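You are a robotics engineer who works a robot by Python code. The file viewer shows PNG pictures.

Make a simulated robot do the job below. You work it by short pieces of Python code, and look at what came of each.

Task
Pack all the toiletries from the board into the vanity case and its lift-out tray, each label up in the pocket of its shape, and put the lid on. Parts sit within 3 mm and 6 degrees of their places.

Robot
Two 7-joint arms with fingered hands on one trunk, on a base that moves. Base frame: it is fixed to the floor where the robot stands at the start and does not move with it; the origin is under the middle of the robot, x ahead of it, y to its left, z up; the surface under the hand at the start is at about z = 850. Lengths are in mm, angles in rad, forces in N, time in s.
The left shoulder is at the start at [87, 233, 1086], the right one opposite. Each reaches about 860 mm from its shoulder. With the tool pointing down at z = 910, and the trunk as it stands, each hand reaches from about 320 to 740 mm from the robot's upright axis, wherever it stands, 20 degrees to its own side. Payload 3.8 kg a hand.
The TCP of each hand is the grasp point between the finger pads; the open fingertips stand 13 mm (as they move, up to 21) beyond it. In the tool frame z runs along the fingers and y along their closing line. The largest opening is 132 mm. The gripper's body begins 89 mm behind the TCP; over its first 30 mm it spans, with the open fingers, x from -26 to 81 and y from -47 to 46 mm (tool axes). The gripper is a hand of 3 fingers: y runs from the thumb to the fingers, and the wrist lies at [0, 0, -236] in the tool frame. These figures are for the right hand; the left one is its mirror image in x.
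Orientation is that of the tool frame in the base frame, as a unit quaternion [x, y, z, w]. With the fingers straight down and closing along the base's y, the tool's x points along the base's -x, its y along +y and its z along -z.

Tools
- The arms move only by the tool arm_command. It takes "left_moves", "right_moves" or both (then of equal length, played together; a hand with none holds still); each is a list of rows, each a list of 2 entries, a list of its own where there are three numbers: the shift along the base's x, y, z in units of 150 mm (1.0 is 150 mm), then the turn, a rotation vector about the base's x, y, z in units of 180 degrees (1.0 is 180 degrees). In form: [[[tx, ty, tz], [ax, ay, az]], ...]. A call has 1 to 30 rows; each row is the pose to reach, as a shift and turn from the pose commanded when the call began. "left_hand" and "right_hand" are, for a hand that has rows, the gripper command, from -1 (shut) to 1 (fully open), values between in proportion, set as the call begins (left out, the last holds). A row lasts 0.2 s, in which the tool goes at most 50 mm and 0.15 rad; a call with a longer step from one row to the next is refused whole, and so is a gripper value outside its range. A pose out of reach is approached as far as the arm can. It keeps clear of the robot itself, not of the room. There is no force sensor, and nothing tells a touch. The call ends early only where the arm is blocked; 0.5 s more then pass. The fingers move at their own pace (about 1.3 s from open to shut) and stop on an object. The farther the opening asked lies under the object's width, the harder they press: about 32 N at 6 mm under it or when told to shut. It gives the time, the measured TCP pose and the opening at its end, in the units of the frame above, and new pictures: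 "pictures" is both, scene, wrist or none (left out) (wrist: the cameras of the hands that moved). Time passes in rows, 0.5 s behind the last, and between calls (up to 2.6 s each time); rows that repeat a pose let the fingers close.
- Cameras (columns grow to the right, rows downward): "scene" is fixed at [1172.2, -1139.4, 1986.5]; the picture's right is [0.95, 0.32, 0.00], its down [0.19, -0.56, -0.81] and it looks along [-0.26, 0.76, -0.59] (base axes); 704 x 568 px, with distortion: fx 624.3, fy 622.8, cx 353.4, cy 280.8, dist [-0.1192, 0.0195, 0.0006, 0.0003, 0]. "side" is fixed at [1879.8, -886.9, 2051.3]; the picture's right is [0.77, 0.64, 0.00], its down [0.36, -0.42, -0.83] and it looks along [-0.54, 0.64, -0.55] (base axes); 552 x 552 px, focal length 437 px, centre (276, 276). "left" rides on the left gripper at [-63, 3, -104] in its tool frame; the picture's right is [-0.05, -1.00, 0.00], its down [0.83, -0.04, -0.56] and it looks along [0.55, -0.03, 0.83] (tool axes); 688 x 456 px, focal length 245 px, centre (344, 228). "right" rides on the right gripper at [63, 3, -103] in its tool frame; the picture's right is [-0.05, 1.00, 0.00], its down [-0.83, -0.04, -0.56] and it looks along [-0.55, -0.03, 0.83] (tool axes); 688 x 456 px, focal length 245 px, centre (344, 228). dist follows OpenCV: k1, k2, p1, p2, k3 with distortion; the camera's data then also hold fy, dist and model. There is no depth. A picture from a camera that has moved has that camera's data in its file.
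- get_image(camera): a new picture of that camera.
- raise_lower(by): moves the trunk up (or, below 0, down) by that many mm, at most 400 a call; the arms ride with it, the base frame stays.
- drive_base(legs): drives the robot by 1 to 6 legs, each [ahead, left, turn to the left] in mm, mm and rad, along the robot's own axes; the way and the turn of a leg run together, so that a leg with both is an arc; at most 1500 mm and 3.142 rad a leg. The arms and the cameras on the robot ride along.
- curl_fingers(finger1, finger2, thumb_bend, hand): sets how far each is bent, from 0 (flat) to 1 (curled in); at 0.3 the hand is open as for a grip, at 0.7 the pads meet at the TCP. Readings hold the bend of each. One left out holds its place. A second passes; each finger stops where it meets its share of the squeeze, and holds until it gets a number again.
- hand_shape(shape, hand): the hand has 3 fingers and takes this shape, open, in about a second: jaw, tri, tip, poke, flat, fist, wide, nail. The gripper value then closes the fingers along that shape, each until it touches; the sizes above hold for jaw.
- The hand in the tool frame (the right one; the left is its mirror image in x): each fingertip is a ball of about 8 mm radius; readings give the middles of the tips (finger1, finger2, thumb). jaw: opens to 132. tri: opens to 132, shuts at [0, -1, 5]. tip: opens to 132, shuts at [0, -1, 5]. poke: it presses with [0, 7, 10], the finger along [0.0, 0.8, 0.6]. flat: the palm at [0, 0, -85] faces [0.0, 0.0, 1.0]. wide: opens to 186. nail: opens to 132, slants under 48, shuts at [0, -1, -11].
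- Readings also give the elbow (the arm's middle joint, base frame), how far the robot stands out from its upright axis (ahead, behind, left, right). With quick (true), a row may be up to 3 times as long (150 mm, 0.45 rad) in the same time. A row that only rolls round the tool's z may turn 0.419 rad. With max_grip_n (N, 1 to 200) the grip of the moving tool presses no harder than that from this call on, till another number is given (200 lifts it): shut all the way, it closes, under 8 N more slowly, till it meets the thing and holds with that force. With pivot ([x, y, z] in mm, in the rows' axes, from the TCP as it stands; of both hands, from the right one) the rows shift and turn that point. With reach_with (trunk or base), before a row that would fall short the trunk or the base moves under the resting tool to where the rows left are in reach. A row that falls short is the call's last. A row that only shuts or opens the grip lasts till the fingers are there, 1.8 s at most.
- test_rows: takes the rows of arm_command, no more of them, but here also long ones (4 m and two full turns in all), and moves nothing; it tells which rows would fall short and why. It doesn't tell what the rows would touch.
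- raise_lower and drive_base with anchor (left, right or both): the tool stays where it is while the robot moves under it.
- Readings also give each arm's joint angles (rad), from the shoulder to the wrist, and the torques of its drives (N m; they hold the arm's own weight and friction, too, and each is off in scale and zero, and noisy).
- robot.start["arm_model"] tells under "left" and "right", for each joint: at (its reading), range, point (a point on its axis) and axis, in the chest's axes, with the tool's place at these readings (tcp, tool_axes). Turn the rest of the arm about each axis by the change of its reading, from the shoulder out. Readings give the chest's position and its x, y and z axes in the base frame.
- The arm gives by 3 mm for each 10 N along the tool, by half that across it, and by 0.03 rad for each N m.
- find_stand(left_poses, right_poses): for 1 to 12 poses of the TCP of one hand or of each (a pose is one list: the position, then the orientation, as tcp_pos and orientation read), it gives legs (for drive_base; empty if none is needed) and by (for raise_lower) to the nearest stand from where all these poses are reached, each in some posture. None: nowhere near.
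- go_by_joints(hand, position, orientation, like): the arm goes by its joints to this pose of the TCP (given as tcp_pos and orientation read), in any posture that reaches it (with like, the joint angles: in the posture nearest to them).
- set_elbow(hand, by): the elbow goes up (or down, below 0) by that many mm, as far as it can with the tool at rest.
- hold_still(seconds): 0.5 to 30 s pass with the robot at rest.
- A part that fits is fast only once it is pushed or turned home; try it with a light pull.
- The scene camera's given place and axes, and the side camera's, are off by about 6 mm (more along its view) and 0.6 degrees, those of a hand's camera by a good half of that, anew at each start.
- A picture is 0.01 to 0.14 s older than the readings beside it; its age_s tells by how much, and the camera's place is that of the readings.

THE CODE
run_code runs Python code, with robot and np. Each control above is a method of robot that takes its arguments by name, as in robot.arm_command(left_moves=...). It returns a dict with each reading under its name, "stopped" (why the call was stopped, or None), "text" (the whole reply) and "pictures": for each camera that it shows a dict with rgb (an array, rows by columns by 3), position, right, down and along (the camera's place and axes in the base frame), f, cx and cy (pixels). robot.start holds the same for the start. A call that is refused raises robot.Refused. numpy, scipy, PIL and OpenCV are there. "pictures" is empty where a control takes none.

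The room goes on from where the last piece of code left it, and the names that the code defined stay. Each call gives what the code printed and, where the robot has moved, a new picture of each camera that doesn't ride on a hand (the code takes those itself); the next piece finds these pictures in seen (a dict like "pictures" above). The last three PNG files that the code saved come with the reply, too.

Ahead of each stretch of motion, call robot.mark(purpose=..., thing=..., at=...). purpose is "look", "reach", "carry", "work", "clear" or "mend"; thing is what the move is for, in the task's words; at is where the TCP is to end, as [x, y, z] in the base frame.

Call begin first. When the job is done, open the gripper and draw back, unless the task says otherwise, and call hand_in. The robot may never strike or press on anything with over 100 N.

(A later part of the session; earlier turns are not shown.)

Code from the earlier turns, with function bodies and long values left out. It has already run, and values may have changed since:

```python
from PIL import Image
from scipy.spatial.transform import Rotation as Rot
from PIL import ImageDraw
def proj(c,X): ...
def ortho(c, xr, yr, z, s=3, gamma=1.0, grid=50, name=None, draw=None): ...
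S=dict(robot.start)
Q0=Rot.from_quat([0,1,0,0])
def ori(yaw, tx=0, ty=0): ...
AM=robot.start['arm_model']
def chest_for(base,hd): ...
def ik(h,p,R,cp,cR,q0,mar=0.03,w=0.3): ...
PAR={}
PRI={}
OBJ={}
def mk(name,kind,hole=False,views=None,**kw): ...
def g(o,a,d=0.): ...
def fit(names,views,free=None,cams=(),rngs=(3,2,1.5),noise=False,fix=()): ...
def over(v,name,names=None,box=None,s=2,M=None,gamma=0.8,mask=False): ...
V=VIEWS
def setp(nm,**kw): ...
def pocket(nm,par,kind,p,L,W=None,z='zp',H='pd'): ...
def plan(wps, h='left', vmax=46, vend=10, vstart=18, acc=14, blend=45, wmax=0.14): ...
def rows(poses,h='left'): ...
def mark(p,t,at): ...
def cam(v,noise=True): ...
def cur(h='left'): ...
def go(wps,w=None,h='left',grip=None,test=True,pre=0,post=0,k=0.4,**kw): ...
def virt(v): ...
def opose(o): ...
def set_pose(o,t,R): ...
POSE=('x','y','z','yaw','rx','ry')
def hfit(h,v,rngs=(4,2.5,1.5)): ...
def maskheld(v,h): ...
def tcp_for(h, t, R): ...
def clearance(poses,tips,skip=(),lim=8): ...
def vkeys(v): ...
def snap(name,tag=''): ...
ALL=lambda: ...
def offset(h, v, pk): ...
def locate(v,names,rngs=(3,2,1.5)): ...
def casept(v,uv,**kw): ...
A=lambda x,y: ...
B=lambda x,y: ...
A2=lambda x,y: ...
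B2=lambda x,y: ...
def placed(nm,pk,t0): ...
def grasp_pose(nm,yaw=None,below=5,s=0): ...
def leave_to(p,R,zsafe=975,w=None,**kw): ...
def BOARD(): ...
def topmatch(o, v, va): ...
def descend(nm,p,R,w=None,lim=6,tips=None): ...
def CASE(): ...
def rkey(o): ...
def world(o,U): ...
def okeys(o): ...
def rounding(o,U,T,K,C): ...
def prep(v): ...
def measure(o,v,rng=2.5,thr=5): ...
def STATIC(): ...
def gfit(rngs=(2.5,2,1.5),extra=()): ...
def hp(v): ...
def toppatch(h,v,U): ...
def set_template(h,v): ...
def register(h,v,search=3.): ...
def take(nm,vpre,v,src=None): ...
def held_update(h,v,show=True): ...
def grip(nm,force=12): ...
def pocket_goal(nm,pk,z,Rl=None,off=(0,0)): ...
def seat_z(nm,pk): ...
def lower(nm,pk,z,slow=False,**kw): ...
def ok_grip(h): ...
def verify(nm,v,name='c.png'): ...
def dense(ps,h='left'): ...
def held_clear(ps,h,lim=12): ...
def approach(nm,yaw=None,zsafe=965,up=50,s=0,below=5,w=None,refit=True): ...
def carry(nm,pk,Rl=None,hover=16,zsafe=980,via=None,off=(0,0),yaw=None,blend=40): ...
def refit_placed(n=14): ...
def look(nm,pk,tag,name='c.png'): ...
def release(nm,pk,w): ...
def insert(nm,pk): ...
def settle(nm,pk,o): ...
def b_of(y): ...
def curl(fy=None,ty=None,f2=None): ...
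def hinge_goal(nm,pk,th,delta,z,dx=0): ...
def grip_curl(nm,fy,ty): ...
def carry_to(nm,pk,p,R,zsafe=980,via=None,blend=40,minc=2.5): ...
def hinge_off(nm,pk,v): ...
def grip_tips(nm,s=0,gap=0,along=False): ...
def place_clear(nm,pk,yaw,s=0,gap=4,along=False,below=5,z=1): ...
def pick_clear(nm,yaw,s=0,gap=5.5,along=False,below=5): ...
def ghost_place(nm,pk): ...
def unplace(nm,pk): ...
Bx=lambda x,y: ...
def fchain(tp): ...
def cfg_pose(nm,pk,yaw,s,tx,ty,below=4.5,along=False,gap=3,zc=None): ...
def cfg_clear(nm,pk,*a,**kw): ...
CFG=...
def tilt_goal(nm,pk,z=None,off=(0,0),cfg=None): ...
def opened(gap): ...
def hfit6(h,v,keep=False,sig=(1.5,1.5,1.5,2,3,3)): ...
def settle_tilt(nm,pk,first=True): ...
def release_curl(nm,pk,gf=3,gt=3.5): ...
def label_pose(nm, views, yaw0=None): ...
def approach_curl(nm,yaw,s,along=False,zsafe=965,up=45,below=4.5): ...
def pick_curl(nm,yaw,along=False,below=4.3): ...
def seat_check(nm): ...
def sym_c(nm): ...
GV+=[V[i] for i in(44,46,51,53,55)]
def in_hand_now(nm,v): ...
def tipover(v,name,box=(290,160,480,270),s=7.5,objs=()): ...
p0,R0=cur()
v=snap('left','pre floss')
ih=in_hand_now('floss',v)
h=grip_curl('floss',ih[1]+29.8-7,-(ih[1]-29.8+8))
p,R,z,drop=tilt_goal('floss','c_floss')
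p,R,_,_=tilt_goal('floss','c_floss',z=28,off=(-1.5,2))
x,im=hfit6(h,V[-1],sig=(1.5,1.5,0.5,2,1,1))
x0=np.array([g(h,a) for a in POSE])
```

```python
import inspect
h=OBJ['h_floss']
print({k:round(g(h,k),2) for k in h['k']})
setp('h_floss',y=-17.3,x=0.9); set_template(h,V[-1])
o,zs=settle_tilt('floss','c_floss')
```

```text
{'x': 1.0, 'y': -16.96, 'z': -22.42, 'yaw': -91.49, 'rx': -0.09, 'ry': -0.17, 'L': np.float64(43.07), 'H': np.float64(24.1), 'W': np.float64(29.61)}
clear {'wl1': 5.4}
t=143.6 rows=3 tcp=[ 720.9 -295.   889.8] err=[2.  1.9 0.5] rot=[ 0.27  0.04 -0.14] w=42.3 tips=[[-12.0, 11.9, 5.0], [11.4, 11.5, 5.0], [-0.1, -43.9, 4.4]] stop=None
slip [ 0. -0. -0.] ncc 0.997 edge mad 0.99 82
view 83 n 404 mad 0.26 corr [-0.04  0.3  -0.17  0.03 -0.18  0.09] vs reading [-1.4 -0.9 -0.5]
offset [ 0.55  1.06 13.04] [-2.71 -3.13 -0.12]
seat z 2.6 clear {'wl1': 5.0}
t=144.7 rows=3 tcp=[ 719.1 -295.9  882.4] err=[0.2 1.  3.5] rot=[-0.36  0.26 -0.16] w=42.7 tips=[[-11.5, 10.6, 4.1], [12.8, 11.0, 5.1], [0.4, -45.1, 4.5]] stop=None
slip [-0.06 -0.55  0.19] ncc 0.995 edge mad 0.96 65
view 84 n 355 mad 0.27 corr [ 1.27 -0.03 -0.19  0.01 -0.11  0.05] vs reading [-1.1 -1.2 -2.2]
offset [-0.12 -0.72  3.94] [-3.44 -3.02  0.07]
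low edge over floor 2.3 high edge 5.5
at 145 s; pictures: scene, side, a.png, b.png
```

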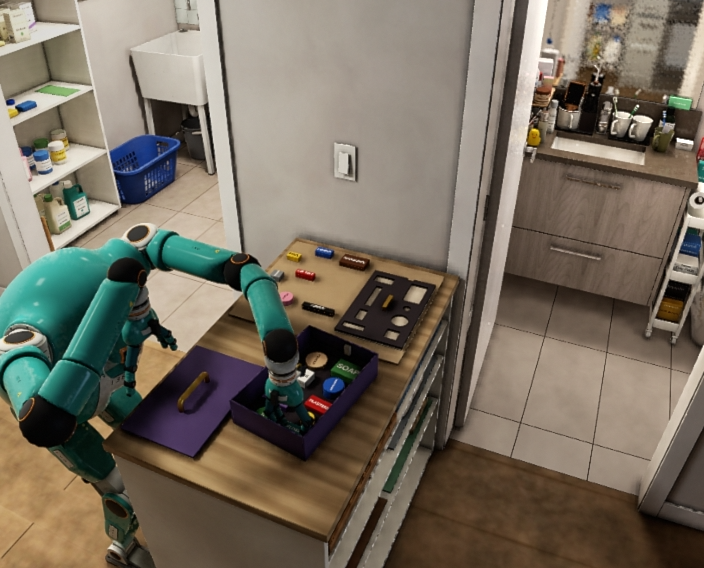

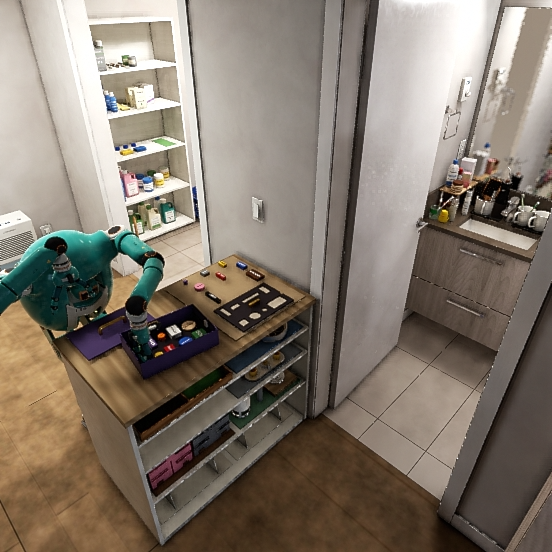

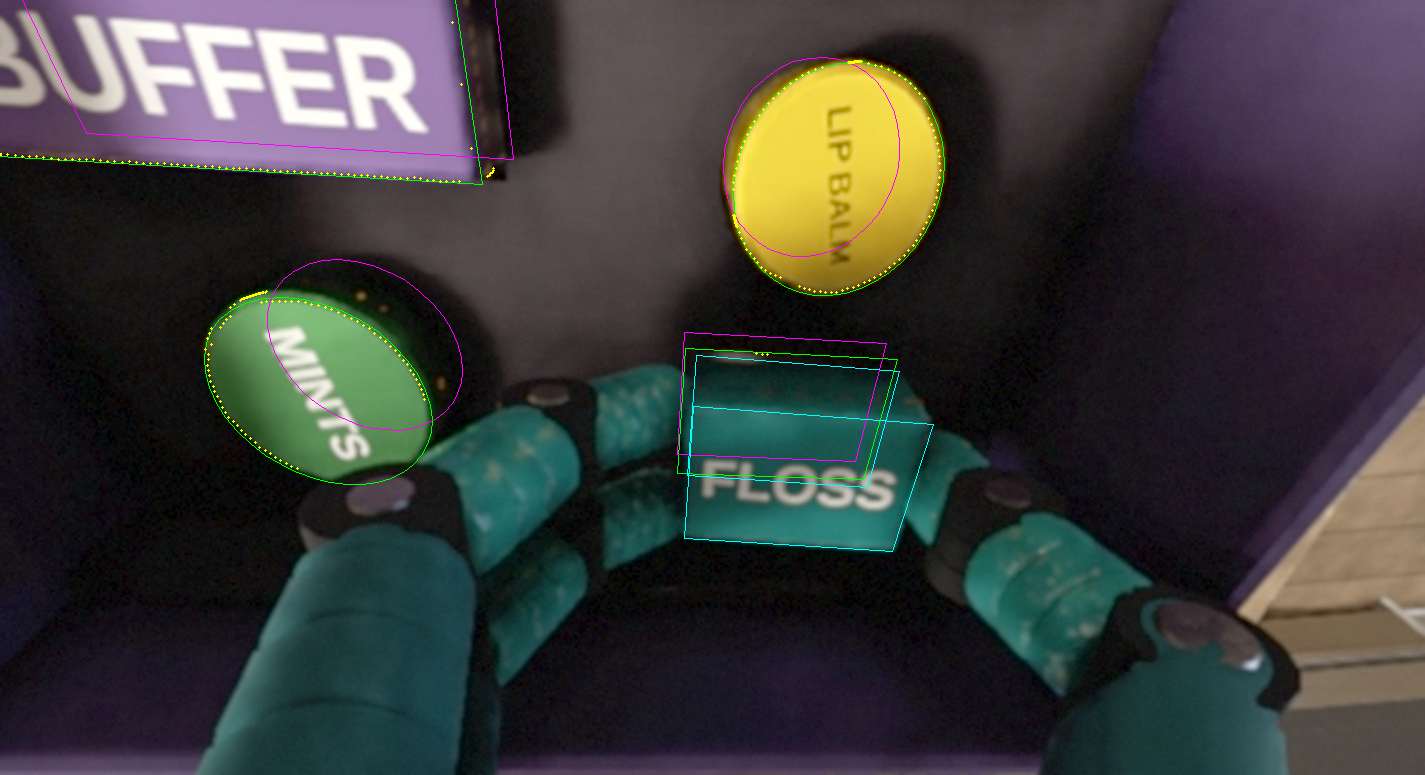

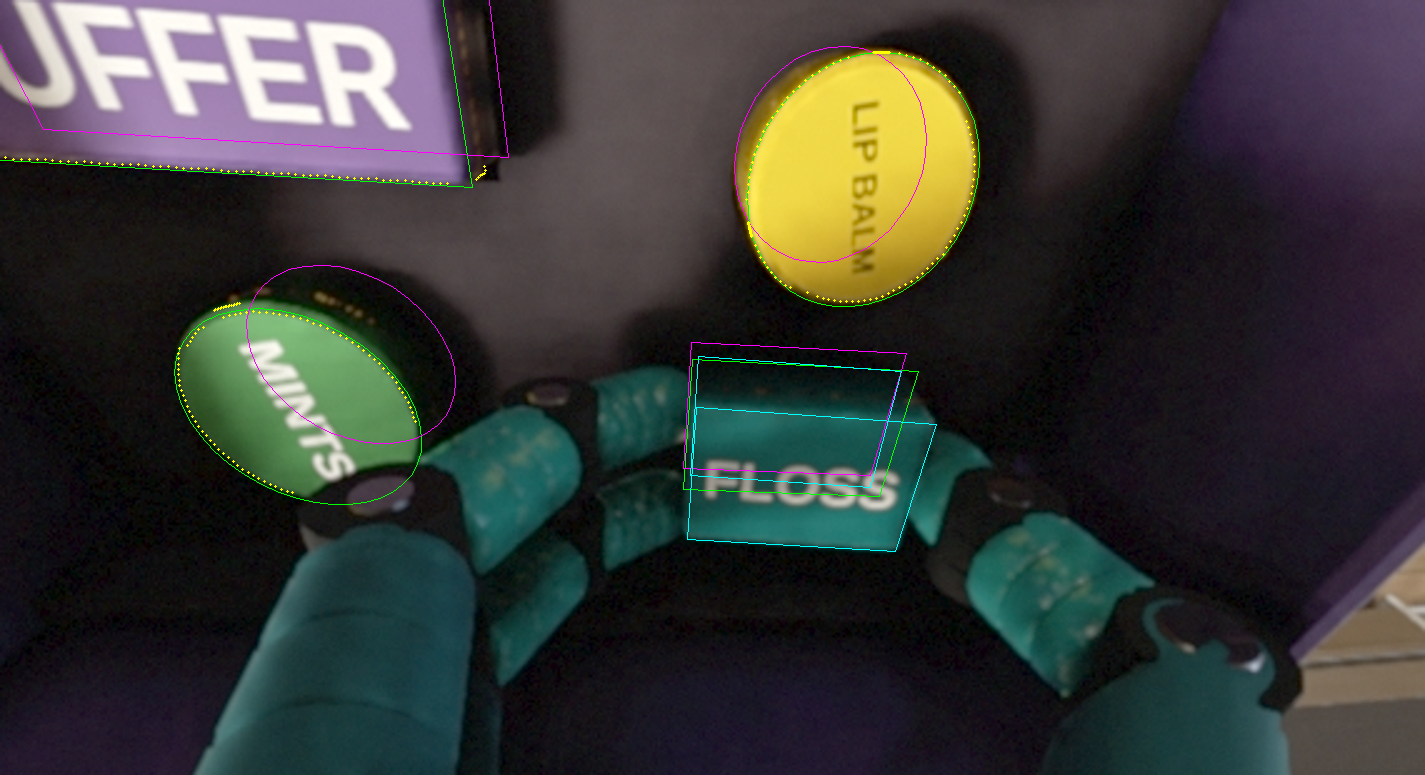

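```python
release_curl('floss','c_floss',3,3); seat_check('floss')
```

```text
t=146.0 tcp=[718.8, -295.5, 882.6] w=50.4 tips=[[-11.7, 12.0, 5.2], [11.6, 17.1, 5.6], [0.3, -51.1, 4.3]] bend=[0.68, 0.65, 0.45] stop=None
view 85 n 359 mad 0.28 corr [ 1.19  0.06 -0.19  0.02 -0.09  0.04] vs reading [-1.2 -1.1 -2.2]
seated? floss top off [-0.6  1.4  0.7] yaw/tilt [-0.8 -0.9  0.6] edges 99
floss seated fit [-0.2  0.6 -1. ] ncc 0.945 | free [ 0.  -0.9 -2.  -1.5 -0.1  1. ] ncc 0.98
at 146 s; pictures: scene, side, c.png
```

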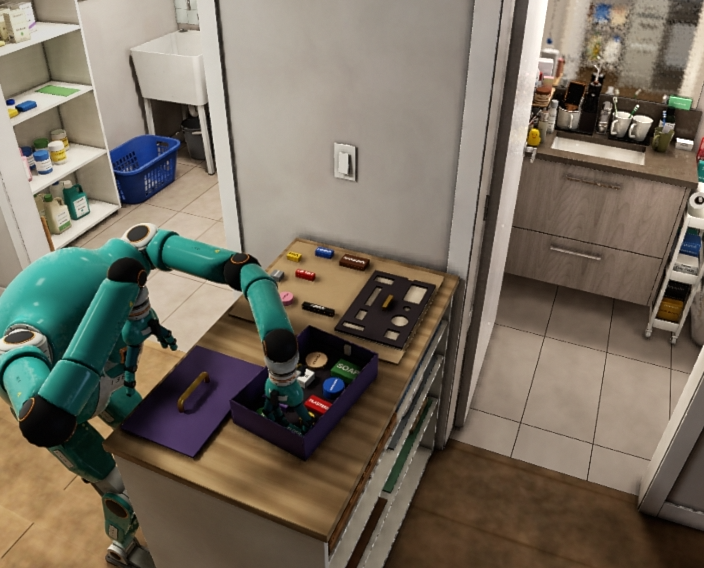

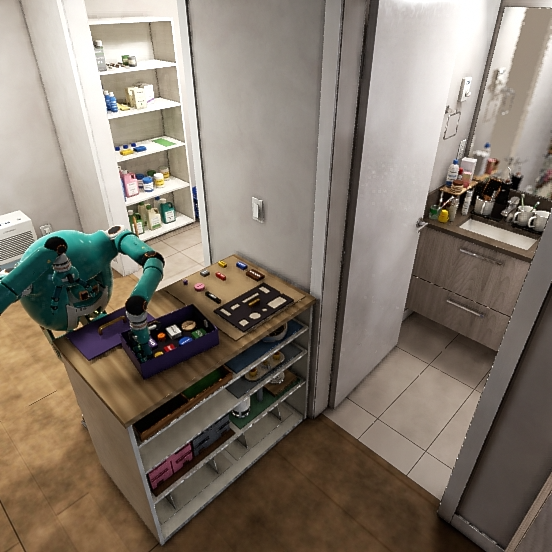

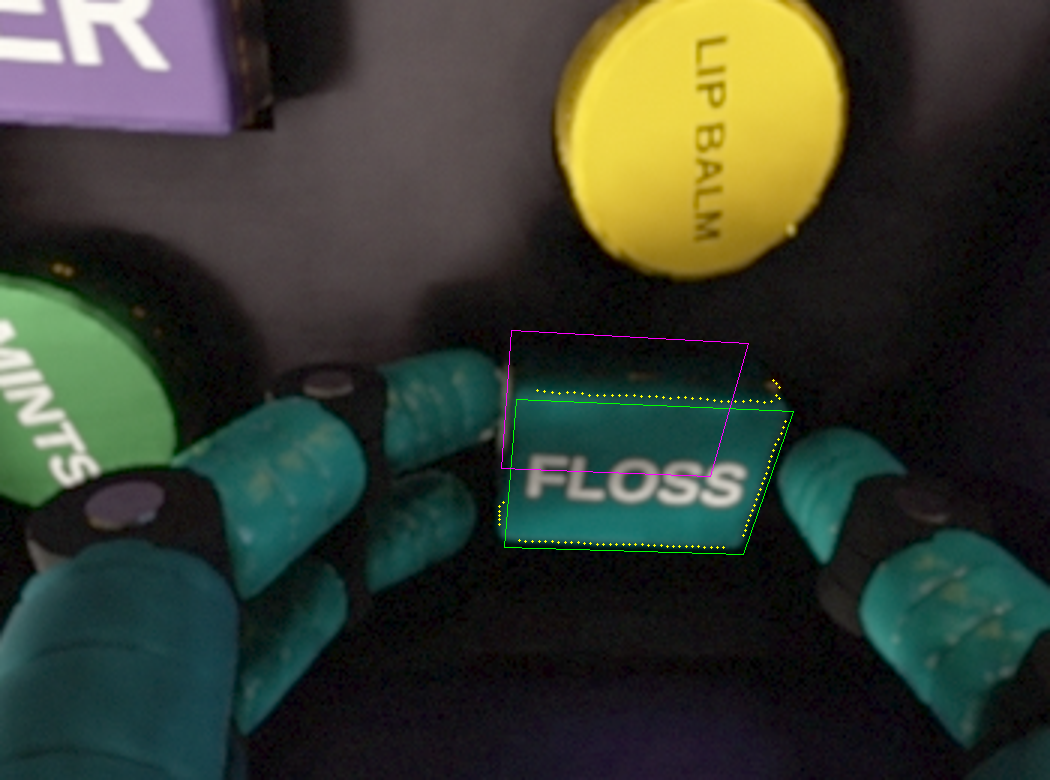

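```python
print([(v['id'],v['name'],v['tag'] if 'tag' in v else '') for v in V])
print([v['id'] for v in GV])
ims=[]
for i in (6,37,57,64):
    ims.append(ortho(cam(V[i]),(680,930),(50,410),868,s=2.2,gamma=0.6))
W=ims[0].width;H=ims[0].height
I=Image.new('RGB',(2*W,2*H))
for k,im in enumerate(ims): I.paste(im,((k%2)*W,(k//2)*H))
I.save('a.png')
```

```text
[(0, 'scene', 'start'), (1, 'side', 'start'), (2, 'left', 'start'), (3, 'right', 'start'), (4, 'left', 'drive'), (5, 'right', 'drive'), (6, 'scene', 'drive'), (7, 'side', 'drive'), (8, 'left', 'hover swabs'), (9, 'scene', ''), (10, 'side', ''), (11, 'left', 'pre swabs'), (12, 'left', 'grip swabs'), (13, 'scene', ''), (14, 'left', 'pre swabs 2'), (15, 'left', 'grip swabs'), (16, 'left', 'over swabs'), (17, 'left', 'over swabs 2'), (18, 'left', 'low swabs'), (19, 'left', 'in swabs'), (20, 'left', 'hover plasters'), (21, 'left', 'pre plasters'), (22, 'left', 'grip plasters'), (23, 'left', 'over plasters'), (24, 'left', 'low plasters'), (25, 'left', 'in plasters'), (26, 'left', 'rel plasters'), (27, 'left', 'hover buffer'), (28, 'left', 'pre buffer'), (29, 'left', 'grip buffer'), (30, 'left', 'over buffer'), (31, 'left', 'low buffer'), (32, 'left', 'in buffer'), (33, 'left', 'rel buffer'), (34, 'left', 'hover soap'), (35, 'left', 'pre soap'), (36, 'left', 'grip soap'), (37, 'left', 'over soap'), (38, 'scene', ''), (39, 'side', ''), (40, 'left', 'low soap'), (41, 'left', 'in soap'), (42, 'left', 'rel soap'), (43, 'left', 'hover powder'), (44, 'left', 'pre powder'), (45, 'left', 'grip powder'), (46, 'left', 'over powder'), (47, 'left', 'low powder'), (48, 'left', 'in powder'), (49, 'left', 'rel powder'), (50, 'left', 'hover mints'), (51, 'left', 'pre mints'), (52, 'left', 'grip mints'), (53, 'left', 'over mints'), (54, 'left',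 'low mints'), (55, 'left', 'in mints'), (56, 'left', 'rel mints'), (57, 'left', 'hover night'), (58, 'left', 'pre night'), (59, 'left', 'grip night'), (60, 'left', 'over night'), (61, 'left', 'low night'), (62, 'left', 'in night'), (63, 'left', 'rel night'), (64, 'left', 'hover orange'), (65, 'left', 'pre orange'), (66, 'left', 'grip orange'), (67, 'left', 'over orange'), (68, 'left', 'low orange'), (69, 'left', 'in orange'), (70, 'left', 'rel orange'), (71, 'left', 'hover balm'), (72, 'left', 'pre balm'), (73, 'left', 'grip balm'), (74, 'left', 'over balm'), (75, 'left', 'low balm'), (76, 'left', 'in balm'), (77, 'left', 'rel balm'), (78, 'left', 'hover floss'), (79, 'left', 'pre floss'), (80, 'left', 'pre floss'), (81, 'left', 'grip floss'), (82, 'left', 'over floss'), (83, 'left', 'low floss'), (84, 'left', 'in floss'), (85, 'left', 'rel floss')]
[0, 2, 3, 4, 5, 6, 8, 11, 14, 16, 18, 19, 20, 21, 23, 27, 34, 24, 28, 35, 37, 41, 43, 50, 57, 44, 46, 51, 53, 55, 64, 71, 78]
at 146 s; pictures: a.png
```

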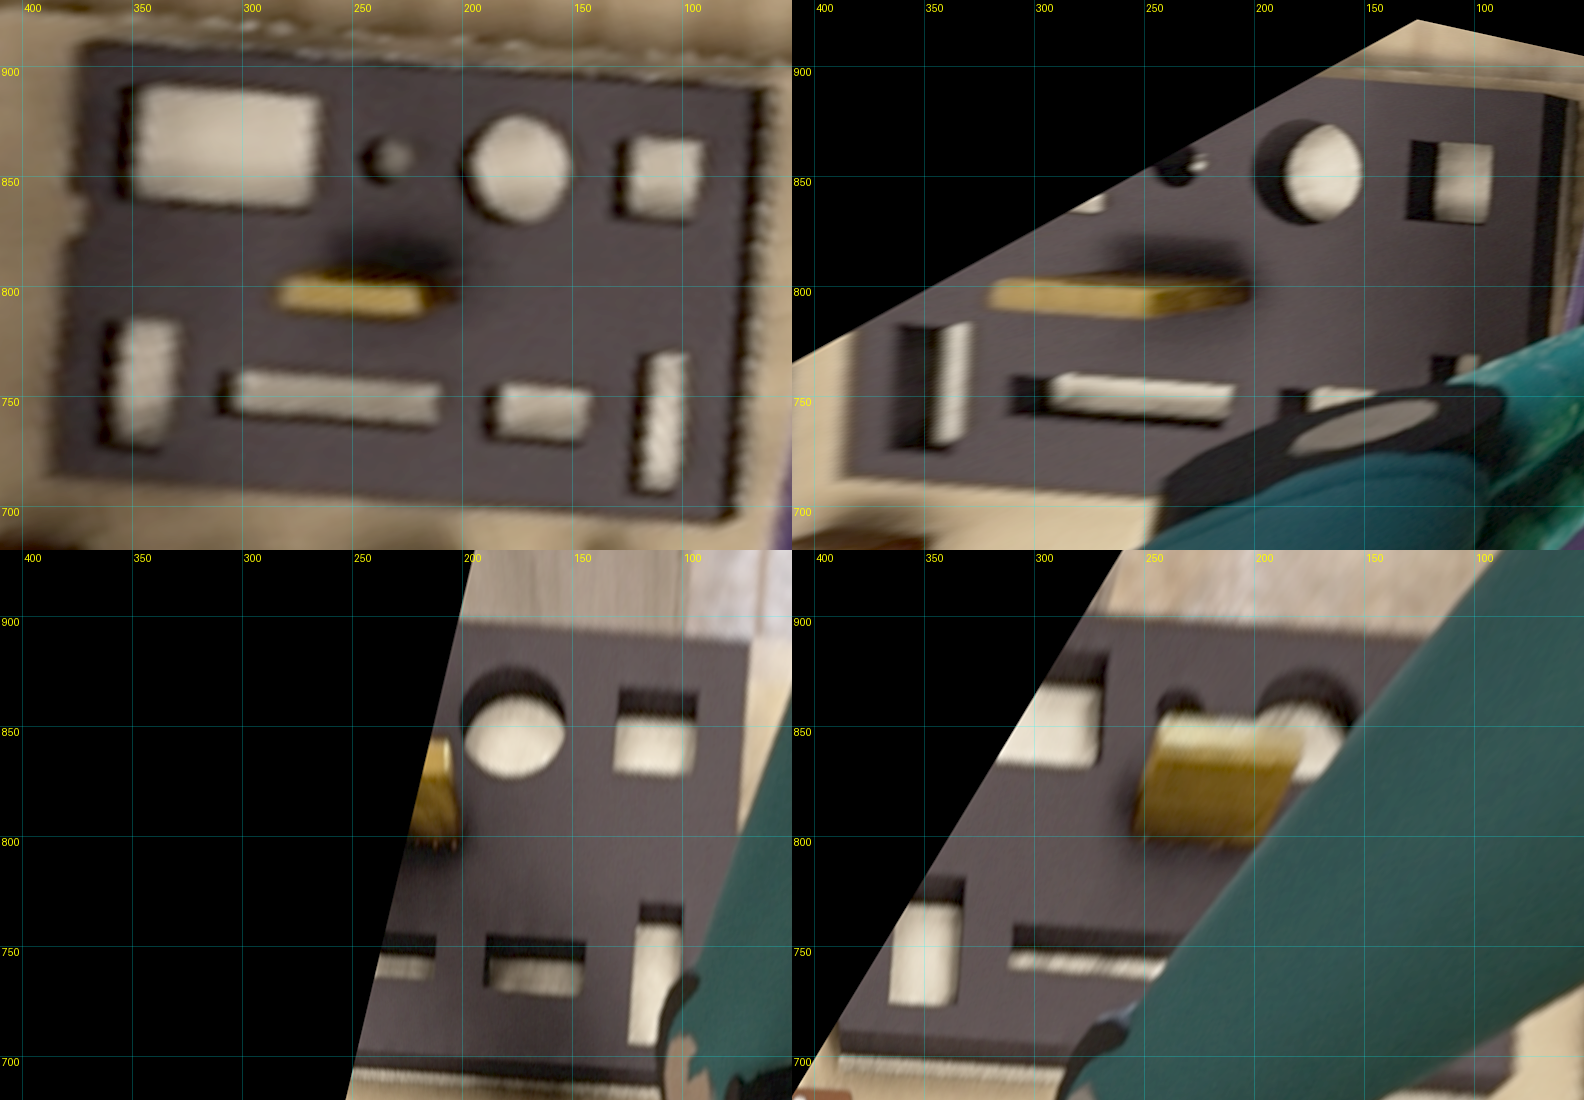

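```python
tr=mk('tray','box',x=801.5,y=228,z='zb',yaw=-3.9,L=197,W=307,H=11.5)
PAR['tzp']=3;PAR['tpd']=8.4
for nm,kind,p,L,W in [('lenses','box',(755,349),59.5,30.5),('liner','box',(749,261),19.6,100),('pins','box',(742,168),24,46),('tint','box',(738,112),64,21.5),
                      ('shadows','box',(861,312),52,87),('glitter','cyl',(856,235),22.5,None),('rouge','cyl',(852,177),48.5,None),('brows','box',(847,112),37.5,38)]:
    pocket('t_'+nm,'tray',kind,p,L,W,z='tzp',H='tpd')
tb=mk('tab','box',x=0,y=0,z='tray.H',L=11,W=56,H=24); tb['parent']='tray'
TN=['tray','tab']+[k for k in OBJ if k.startswith('t_')]
def sees(v,p):
    c=cam(v); 
    if (np.array(p)-c['position'])@c['along']<50: return False
    uv=proj(c,np.array([p],float))[0]; h_,w_=v['rgb'].shape[:2]; return -60<uv[0]<w_+60 and -40<uv[1]<h_+40
TV=[v for v in GV if sees(v,(800,200,868))]; print([v['id'] for v in TV])
ims=[over(V[i],None,names=TN,s=1.15,gamma=0.7) for i in (2,4,37,57,64,71)]
I=Image.new('RGB',(2*ims[0].width,3*ims[0].height))
for k,im in enumerate(ims): I.paste(im,((k%2)*im.width,(k//2)*im.height))
I.save('a.png')
```

```text
[0, 3, 5, 6, 37, 41, 57, 64, 71]
at 146 s; pictures: a.png
```

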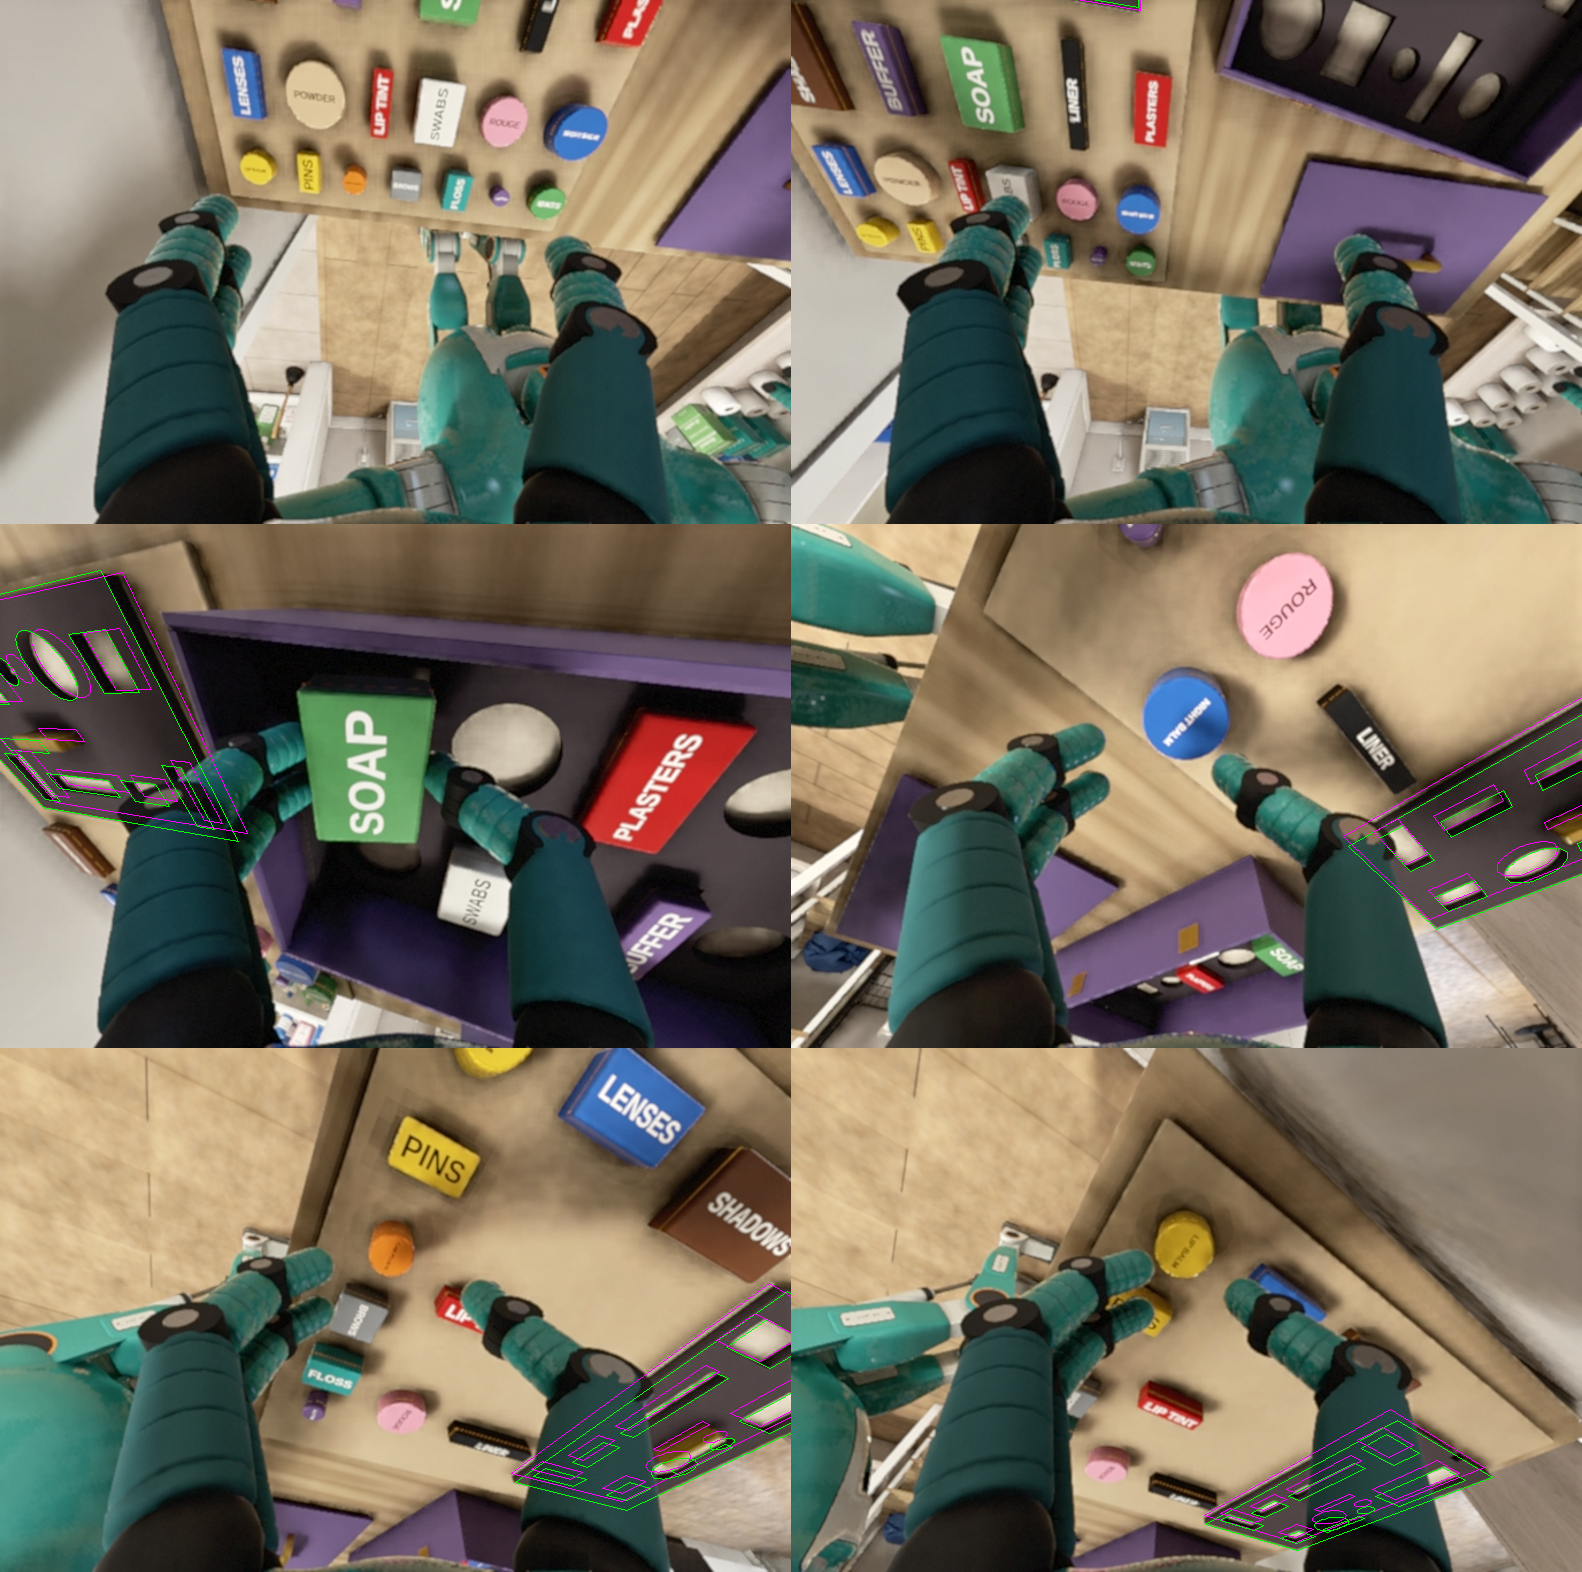

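```python
TV=[V[i] for i in (0,6,37,41,57,64)]
OBJ['tab']['nobot']=False
PRI['tray.yaw']=(-3.9,1); PRI['tab.x']=(0,1);PRI['tab.y']=(0,1)
for k in TN:
    if k.startswith('t_'): OBJ[k]['ignore']=['tray']
OBJ['tab']['ignore']=['tray']
M,sd=fit(TN,TV,free=[k for nm in TN for k in OBJ[nm]['k'].values() if k!='zb'],rngs=(2.5,2,1.5))
for nm in TN: print(nm,{a:round(g(OBJ[nm],a),1) for a in OBJ[nm]['k']},sum(len(m['U']) for m in M if m['o'] is OBJ[nm]))
print({a:round(g(OBJ['case'],a),1) for a in OBJ['case']['k']},PAR['zp'],PAR['pd'])
a=over(V[6],None,names=TN,box=(325,260,445,360),s=6,M=M,gamma=0.6); b=over(V[37],None,names=TN,box=(0,30,220,290),s=3,M=M,gamma=0.6)
I=Image.new('RGB',(a.width+b.width,max(a.height,b.height))); I.paste(a,(0,0)); I.paste(b,(a.width,0)); I.save('a.png')
print(S['text'][:2500])
```

```text
tray {'x': np.float64(800.0), 'y': np.float64(228.1), 'z': np.float64(856.6), 'yaw': np.float64(-3.9), 'L': np.float64(197.3), 'W': np.float64(306.7), 'H': np.float64(11.7)} 994
tab {'x': np.float64(1.1), 'y': np.float64(0.1), 'z': np.float64(11.7), 'L': np.float64(8.8), 'W': np.float64(57.6), 'H': np.float64(21.7)} 170
t_lenses {'x': np.float64(-55.6), 'y': np.float64(116.9), 'z': np.float64(4.8), 'L': np.float64(59.0), 'H': np.float64(6.7), 'W': np.float64(31.0)} 213
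t_liner {'x': np.float64(-55.3), 'y': np.float64(30.5), 'z': np.float64(4.8), 'L': np.float64(20.5), 'H': np.float64(6.7), 'W': np.float64(98.5)} 340
t_pins {'x': np.float64(-54.6), 'y': np.float64(-63.9), 'z': np.float64(4.8), 'L': np.float64(25.2), 'H': np.float64(6.7), 'W': np.float64(43.8)} 119
t_tint {'x': np.float64(-54.7), 'y': np.float64(-120.4), 'z': np.float64(4.8), 'L': np.float64(64.4), 'H': np.float64(6.7), 'W': np.float64(21.5)} 93
t_shadows {'x': np.float64(54.2), 'y': np.float64(87.4), 'z': np.float64(4.8), 'L': np.float64(52.1), 'H': np.float64(6.7), 'W': np.float64(88.2)} 143
t_glitter {'x': np.float64(55.1), 'y': np.float64(9.2), 'z': np.float64(4.8), 'L': np.float64(23.8), 'H': np.float64(6.7), 'W': np.float64(23.8)} 36
t_rouge {'x': np.float64(55.2), 'y': np.float64(-48.0), 'z': np.float64(4.8), 'L': np.float64(48.9), 'H': np.float64(6.7), 'W': np.float64(48.9)} 283
t_brows {'x': np.float64(54.8), 'y': np.float64(-112.8), 'z': np.float64(4.8), 'L': np.float64(37.2), 'H': np.float64(6.7), 'W': np.float64(37.1)} 311
{'x': np.float64(717.2), 'y': np.float64(-171.2), 'z': np.float64(849.7), 'yaw': np.float64(-12.6), 'L': np.float64(209.8), 'W': np.float64(319.7), 'H': np.float64(78.6)} 5.084801932642202 8.325886662067884
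t: 146.0
left_tcp_pos: [718.8, -295.5, 882.6]
left_orientation: [-0.633, 0.773, -0.037, -0.01]
left_grip_width: 50.4
left_shape: fingers
left_bend: [0.68, 0.65, 0.45]
left_fingertips: [[-11.7, 12.0, 5.2], [11.6, 17.1, 5.6], [0.3, -51.1, 4.3]]
left_joint angles: [2.089, 0.393, -1.337, 0.881, -1.485, 1.515, 0.731]
left_joint torques: [16.81, 4.33, 4.35, -0.77, -0.12, -0.29, 0.02]
left_elbow: [508.5, -56.6, 1107.4]
right_tcp_pos: [451.8, -385.0, 1068.1]
right_orientation: [-0.005, 1.0, 0.002, 0.001]
right_grip_width: 131.8
right_shape: jaw
right_bend: [0.3, 0.3, 0.3]
right_fingertips: [[11.7, 74.2, 5.4], [-11.6, 74.2, 5.4], [0.4, -75.4, 4.0]]
right_joint angles: [2.105, 1.154, -0.798, 2.145, 2.152, -1.934, 0.072]
right_joint torques: [10.8, 2.42, 4.16, -1.85, -0.03, 0.07, 0.0]
right_elbow: [450.8, -660.2, 1185.4]
trunk travel left (down, up): [-378.0, 104.0]
robot x, y, heading: [106.0, -248.9, 0.013]
stands out: [689.0, 280.0, 303.0, 486.0]
chest position: [145.2, -247.9, 1078.7]
chest axes: [[0.897, 0.0104, -0.442], [-0.0116, 0.9999, 0.0], [0.442, 0.0052, 0.897]]
at 146 s; pictures: a.png
```

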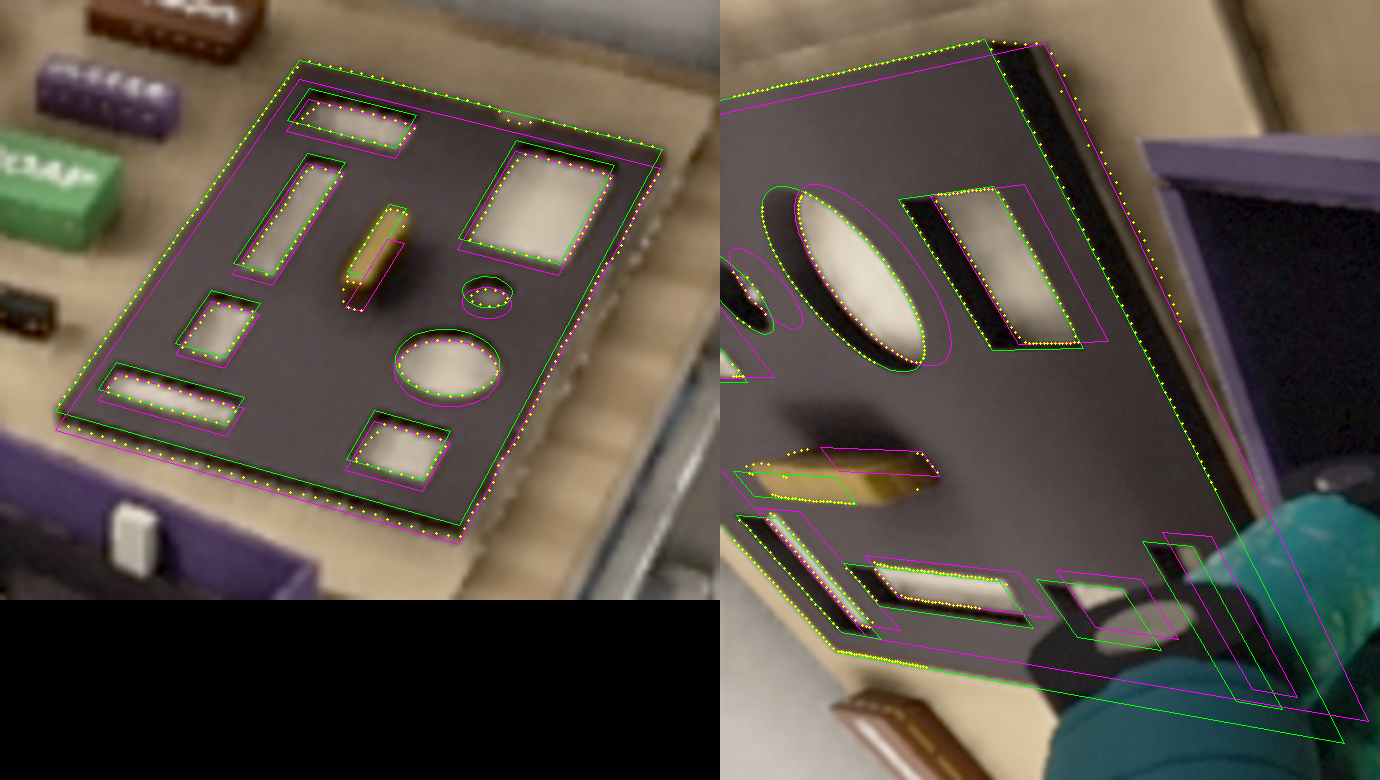

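```python
def P7(p,yaw): return list(map(float,p))+list(map(float,ori(yaw).as_quat()))
cp=lambda x,y,z: casept(x,y,z) if len(inspect.signature(casept).parameters)>=3 else None
tc,Rc=opose(OBJ['case'])
cw=lambda x,y,z: tc+Rc.apply([x,y,z])
poses=[P7((800,228,884),86),P7((800,228,960),86),P7(cw(0,0,70),77.4),P7(cw(55,-113,66),-12.6),P7(cw(54,87,66),77.4),P7((426,145,878),-4),P7((635.6,410.7,874),-4),P7((526.6,429,876),-4),P7((441,377,875),-4),P7((455,-265,885),86),P7(cw(0,0,115),77.4)]
r=robot.find_stand(left_poses=poses); print(r['text'][:600])
r=robot.find_stand(left_poses=poses[:3]); print(r['text'][:600])
p0,R0=cur()
ps=plan([((p0[0],p0[1],985),R0,25),((800,228,985),ori(86),45),((800,228,884),ori(86))]); print(robot.test_rows(left_moves=rows(ps,'left'))['text'])
```

```text
legs: None
by: None
legs: [[1125.0, 0.0, 0.0], [0.0, 0.0, 0.262]]
by: 100.0
left hand would fall short: row 13, 14, 15, 16, 17, 18, 19 (row 13: the arm is stretched; short by 21.0 mm and 0.0 rad; no clear posture reaches the last pose from here; it does with the base 100.0 mm ahead and 0.0 to the left; it does with the tool turned by [-0.035, -0.524, 0.0] rad about the base axes; with reach_with the robot looks for a place from which the rows are in reach)
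left fingertips at the last pose, as now bent (base frame): [[791.0, 243.0, 879.0], [784.0, 219.0, 879.0], [854.0, 226.0, 880.0]]
at 146 s; pictures: scene, side
```

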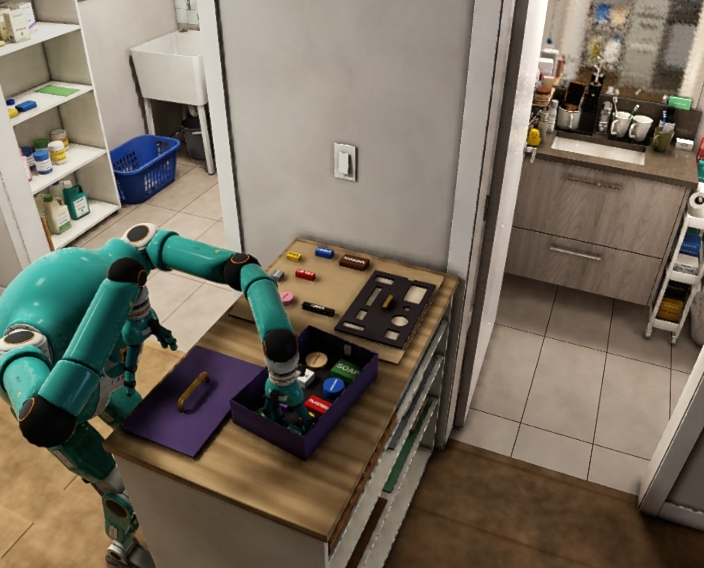

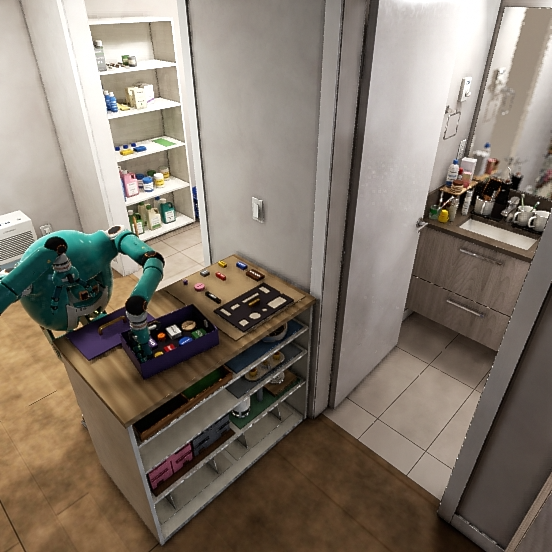

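```python
b0=np.array(S['robot x, y, heading'])
def as_now(p,R,st):
    d=b0[2]-st[2]; Rd=Rot.from_rotvec([0,0,d]); return Rd.apply(np.array(p,float)-[st[0],st[1],0])+[b0[0],b0[1],0],Rd*R
TG={'handle':((800,228,884),86),'handle+':((800,228,975),86),'over':(cw(0,0,125),77.4),'ctr':(cw(0,0,70),77.4),'pbrows':(cw(55,-113,66),-12.6),'pbrows+':(cw(55,-113,110),-12.6),'pshad':(cw(54,87,66),77.4),'glitter':((426,145,878),-4),'glitter+':((426,145,960),-4),'shadows':((635.6,410.7,874),-4),'lid':((455,-265,885),86),'lid+':((455,-265,975),86)}
q0=np.array(S['left_joint angles'])
for st in [(106,-249,0.013),(104,-199,-0.127),(102,-215,-0.127),(104,-200,-0.07),(104,-180,-0.07),(100,-200,-0.17)]:
    cp_,cR_=chest_for(st[:2],np.degrees(st[2])); out={}
    for k,(p,y) in TG.items():
        best=min((ik('left',np.array(p,float),ori(y),cp_,cR_,q,mar=0.03,w=0.05) for q in (q0,np.array(robot.start['left_joint angles']))),key=lambda r:r[1])
        out[k]=(round(best[1],1),round(best[0][3],2))
    print(st,{k:(float(a),float(b)) for k,(a,b) in out.items()})
print(AM['left']['range'])
```

```text
(106, -249, 0.013) {'handle': (20.7, 0.19), 'handle+': (28.3, 0.19), 'over': (0.0, 1.07), 'ctr': (0.0, 1.14), 'pbrows': (2.3, 0.19), 'pbrows+': (6.2, 0.19), 'pshad': (0.0, 0.63), 'glitter': (0.0, 2.39), 'glitter+': (0.0, 2.32), 'shadows': (0.0, 0.55), 'lid': (0.0, 2.07), 'lid+': (0.0, 2.0)}
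(104, -199, -0.127) {'handle': (0.0, 0.53), 'handle+': (2.3, 0.19), 'over': (0.0, 1.18), 'ctr': (0.0, 1.25), 'pbrows': (0.0, 0.46), 'pbrows+': (0.4, 0.19), 'pshad': (0.0, 0.9), 'glitter': (5.9, 2.48), 'glitter+': (0.0, 2.47), 'shadows': (0.0, 1.05), 'lid': (0.0, 2.05), 'lid+': (0.0, 1.97)}
(102, -215, -0.127) {'handle': (0.0, 0.33), 'handle+': (7.0, 0.19), 'over': (0.0, 1.21), 'ctr': (0.0, 1.27), 'pbrows': (0.0, 0.58), 'pbrows+': (0.0, 0.46), 'pshad': (0.0, 0.91), 'glitter': (0.5, 2.48), 'glitter+': (0.0, 2.43), 'shadows': (0.0, 0.95), 'lid': (0.0, 2.09), 'lid+': (0.0, 2.02)}
(104, -200, -0.07) {'handle': (1.1, 0.19), 'handle+': (9.0, 0.19), 'over': (0.0, 1.09), 'ctr': (0.0, 1.16), 'pbrows': (5.3, 0.19), 'pbrows+': (9.3, 0.19), 'pshad': (0.0, 0.76), 'glitter': (0.0, 2.48), 'glitter+': (0.0, 2.44), 'shadows': (0.0, 1.0), 'lid': (0.0, 2.0), 'lid+': (0.0, 1.92)}
(104, -180, -0.07) {'handle': (0.0, 0.43), 'handle+': (5.1, 0.19), 'over': (0.0, 1.03), 'ctr': (0.0, 1.1), 'pbrows': (12.1, 0.19), 'pbrows+': (16.0, 0.19), 'pshad': (0.0, 0.7), 'glitter': (2.2, 2.48), 'glitter+': (0.0, 2.47), 'shadows': (0.0, 1.1), 'lid': (0.0, 1.93), 'lid+': (0.0, 1.86)}
(100, -200, -0.17) {'handle': (0.0, 0.58), 'handle+': (0.3, 0.19), 'over': (0.0, 1.23), 'ctr': (0.0, 1.29), 'pbrows': (0.0, 0.61), 'pbrows+': (0.0, 0.49), 'pshad': (0.0, 0.96), 'glitter': (8.4, 2.48), 'glitter+': (0.0, 2.47), 'shadows': (0.0, 1.05), 'lid': (0.0, 2.08), 'lid+': (0.0, 2.0)}
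[[-1.15192, 2.96706], [-0.40143, 2.56563], [-2.56563, 2.56563], [0.03491, 2.51327], [-2.86234, 2.86234], [-2.00713, 2.00713], [-3.00197, 3.00197]]
at 146 s; pictures: none, as the robot has not moved
```

```python
vr=snap('right','lid'); 
ims=[over(v,None,names=[],s=1.15,gamma=0.7) for v in (vr,V[8],V[50],V[78],V[44],V[51])]
I=Image.new('RGB',(2*ims[0].width,3*ims[0].height))
for k,im in enumerate(ims): I.paste(im,((k%2)*im.width,(k//2)*im.height))
I.save('a.png')
vs=snap('scene','floss in'); over(vs,'b.png',names=[],box=(0,330,260,568),s=4,gamma=0.6)
print(vr['id'],vs['id'])
```

```text
86 87
at 146 s; pictures: a.png, b.png
```

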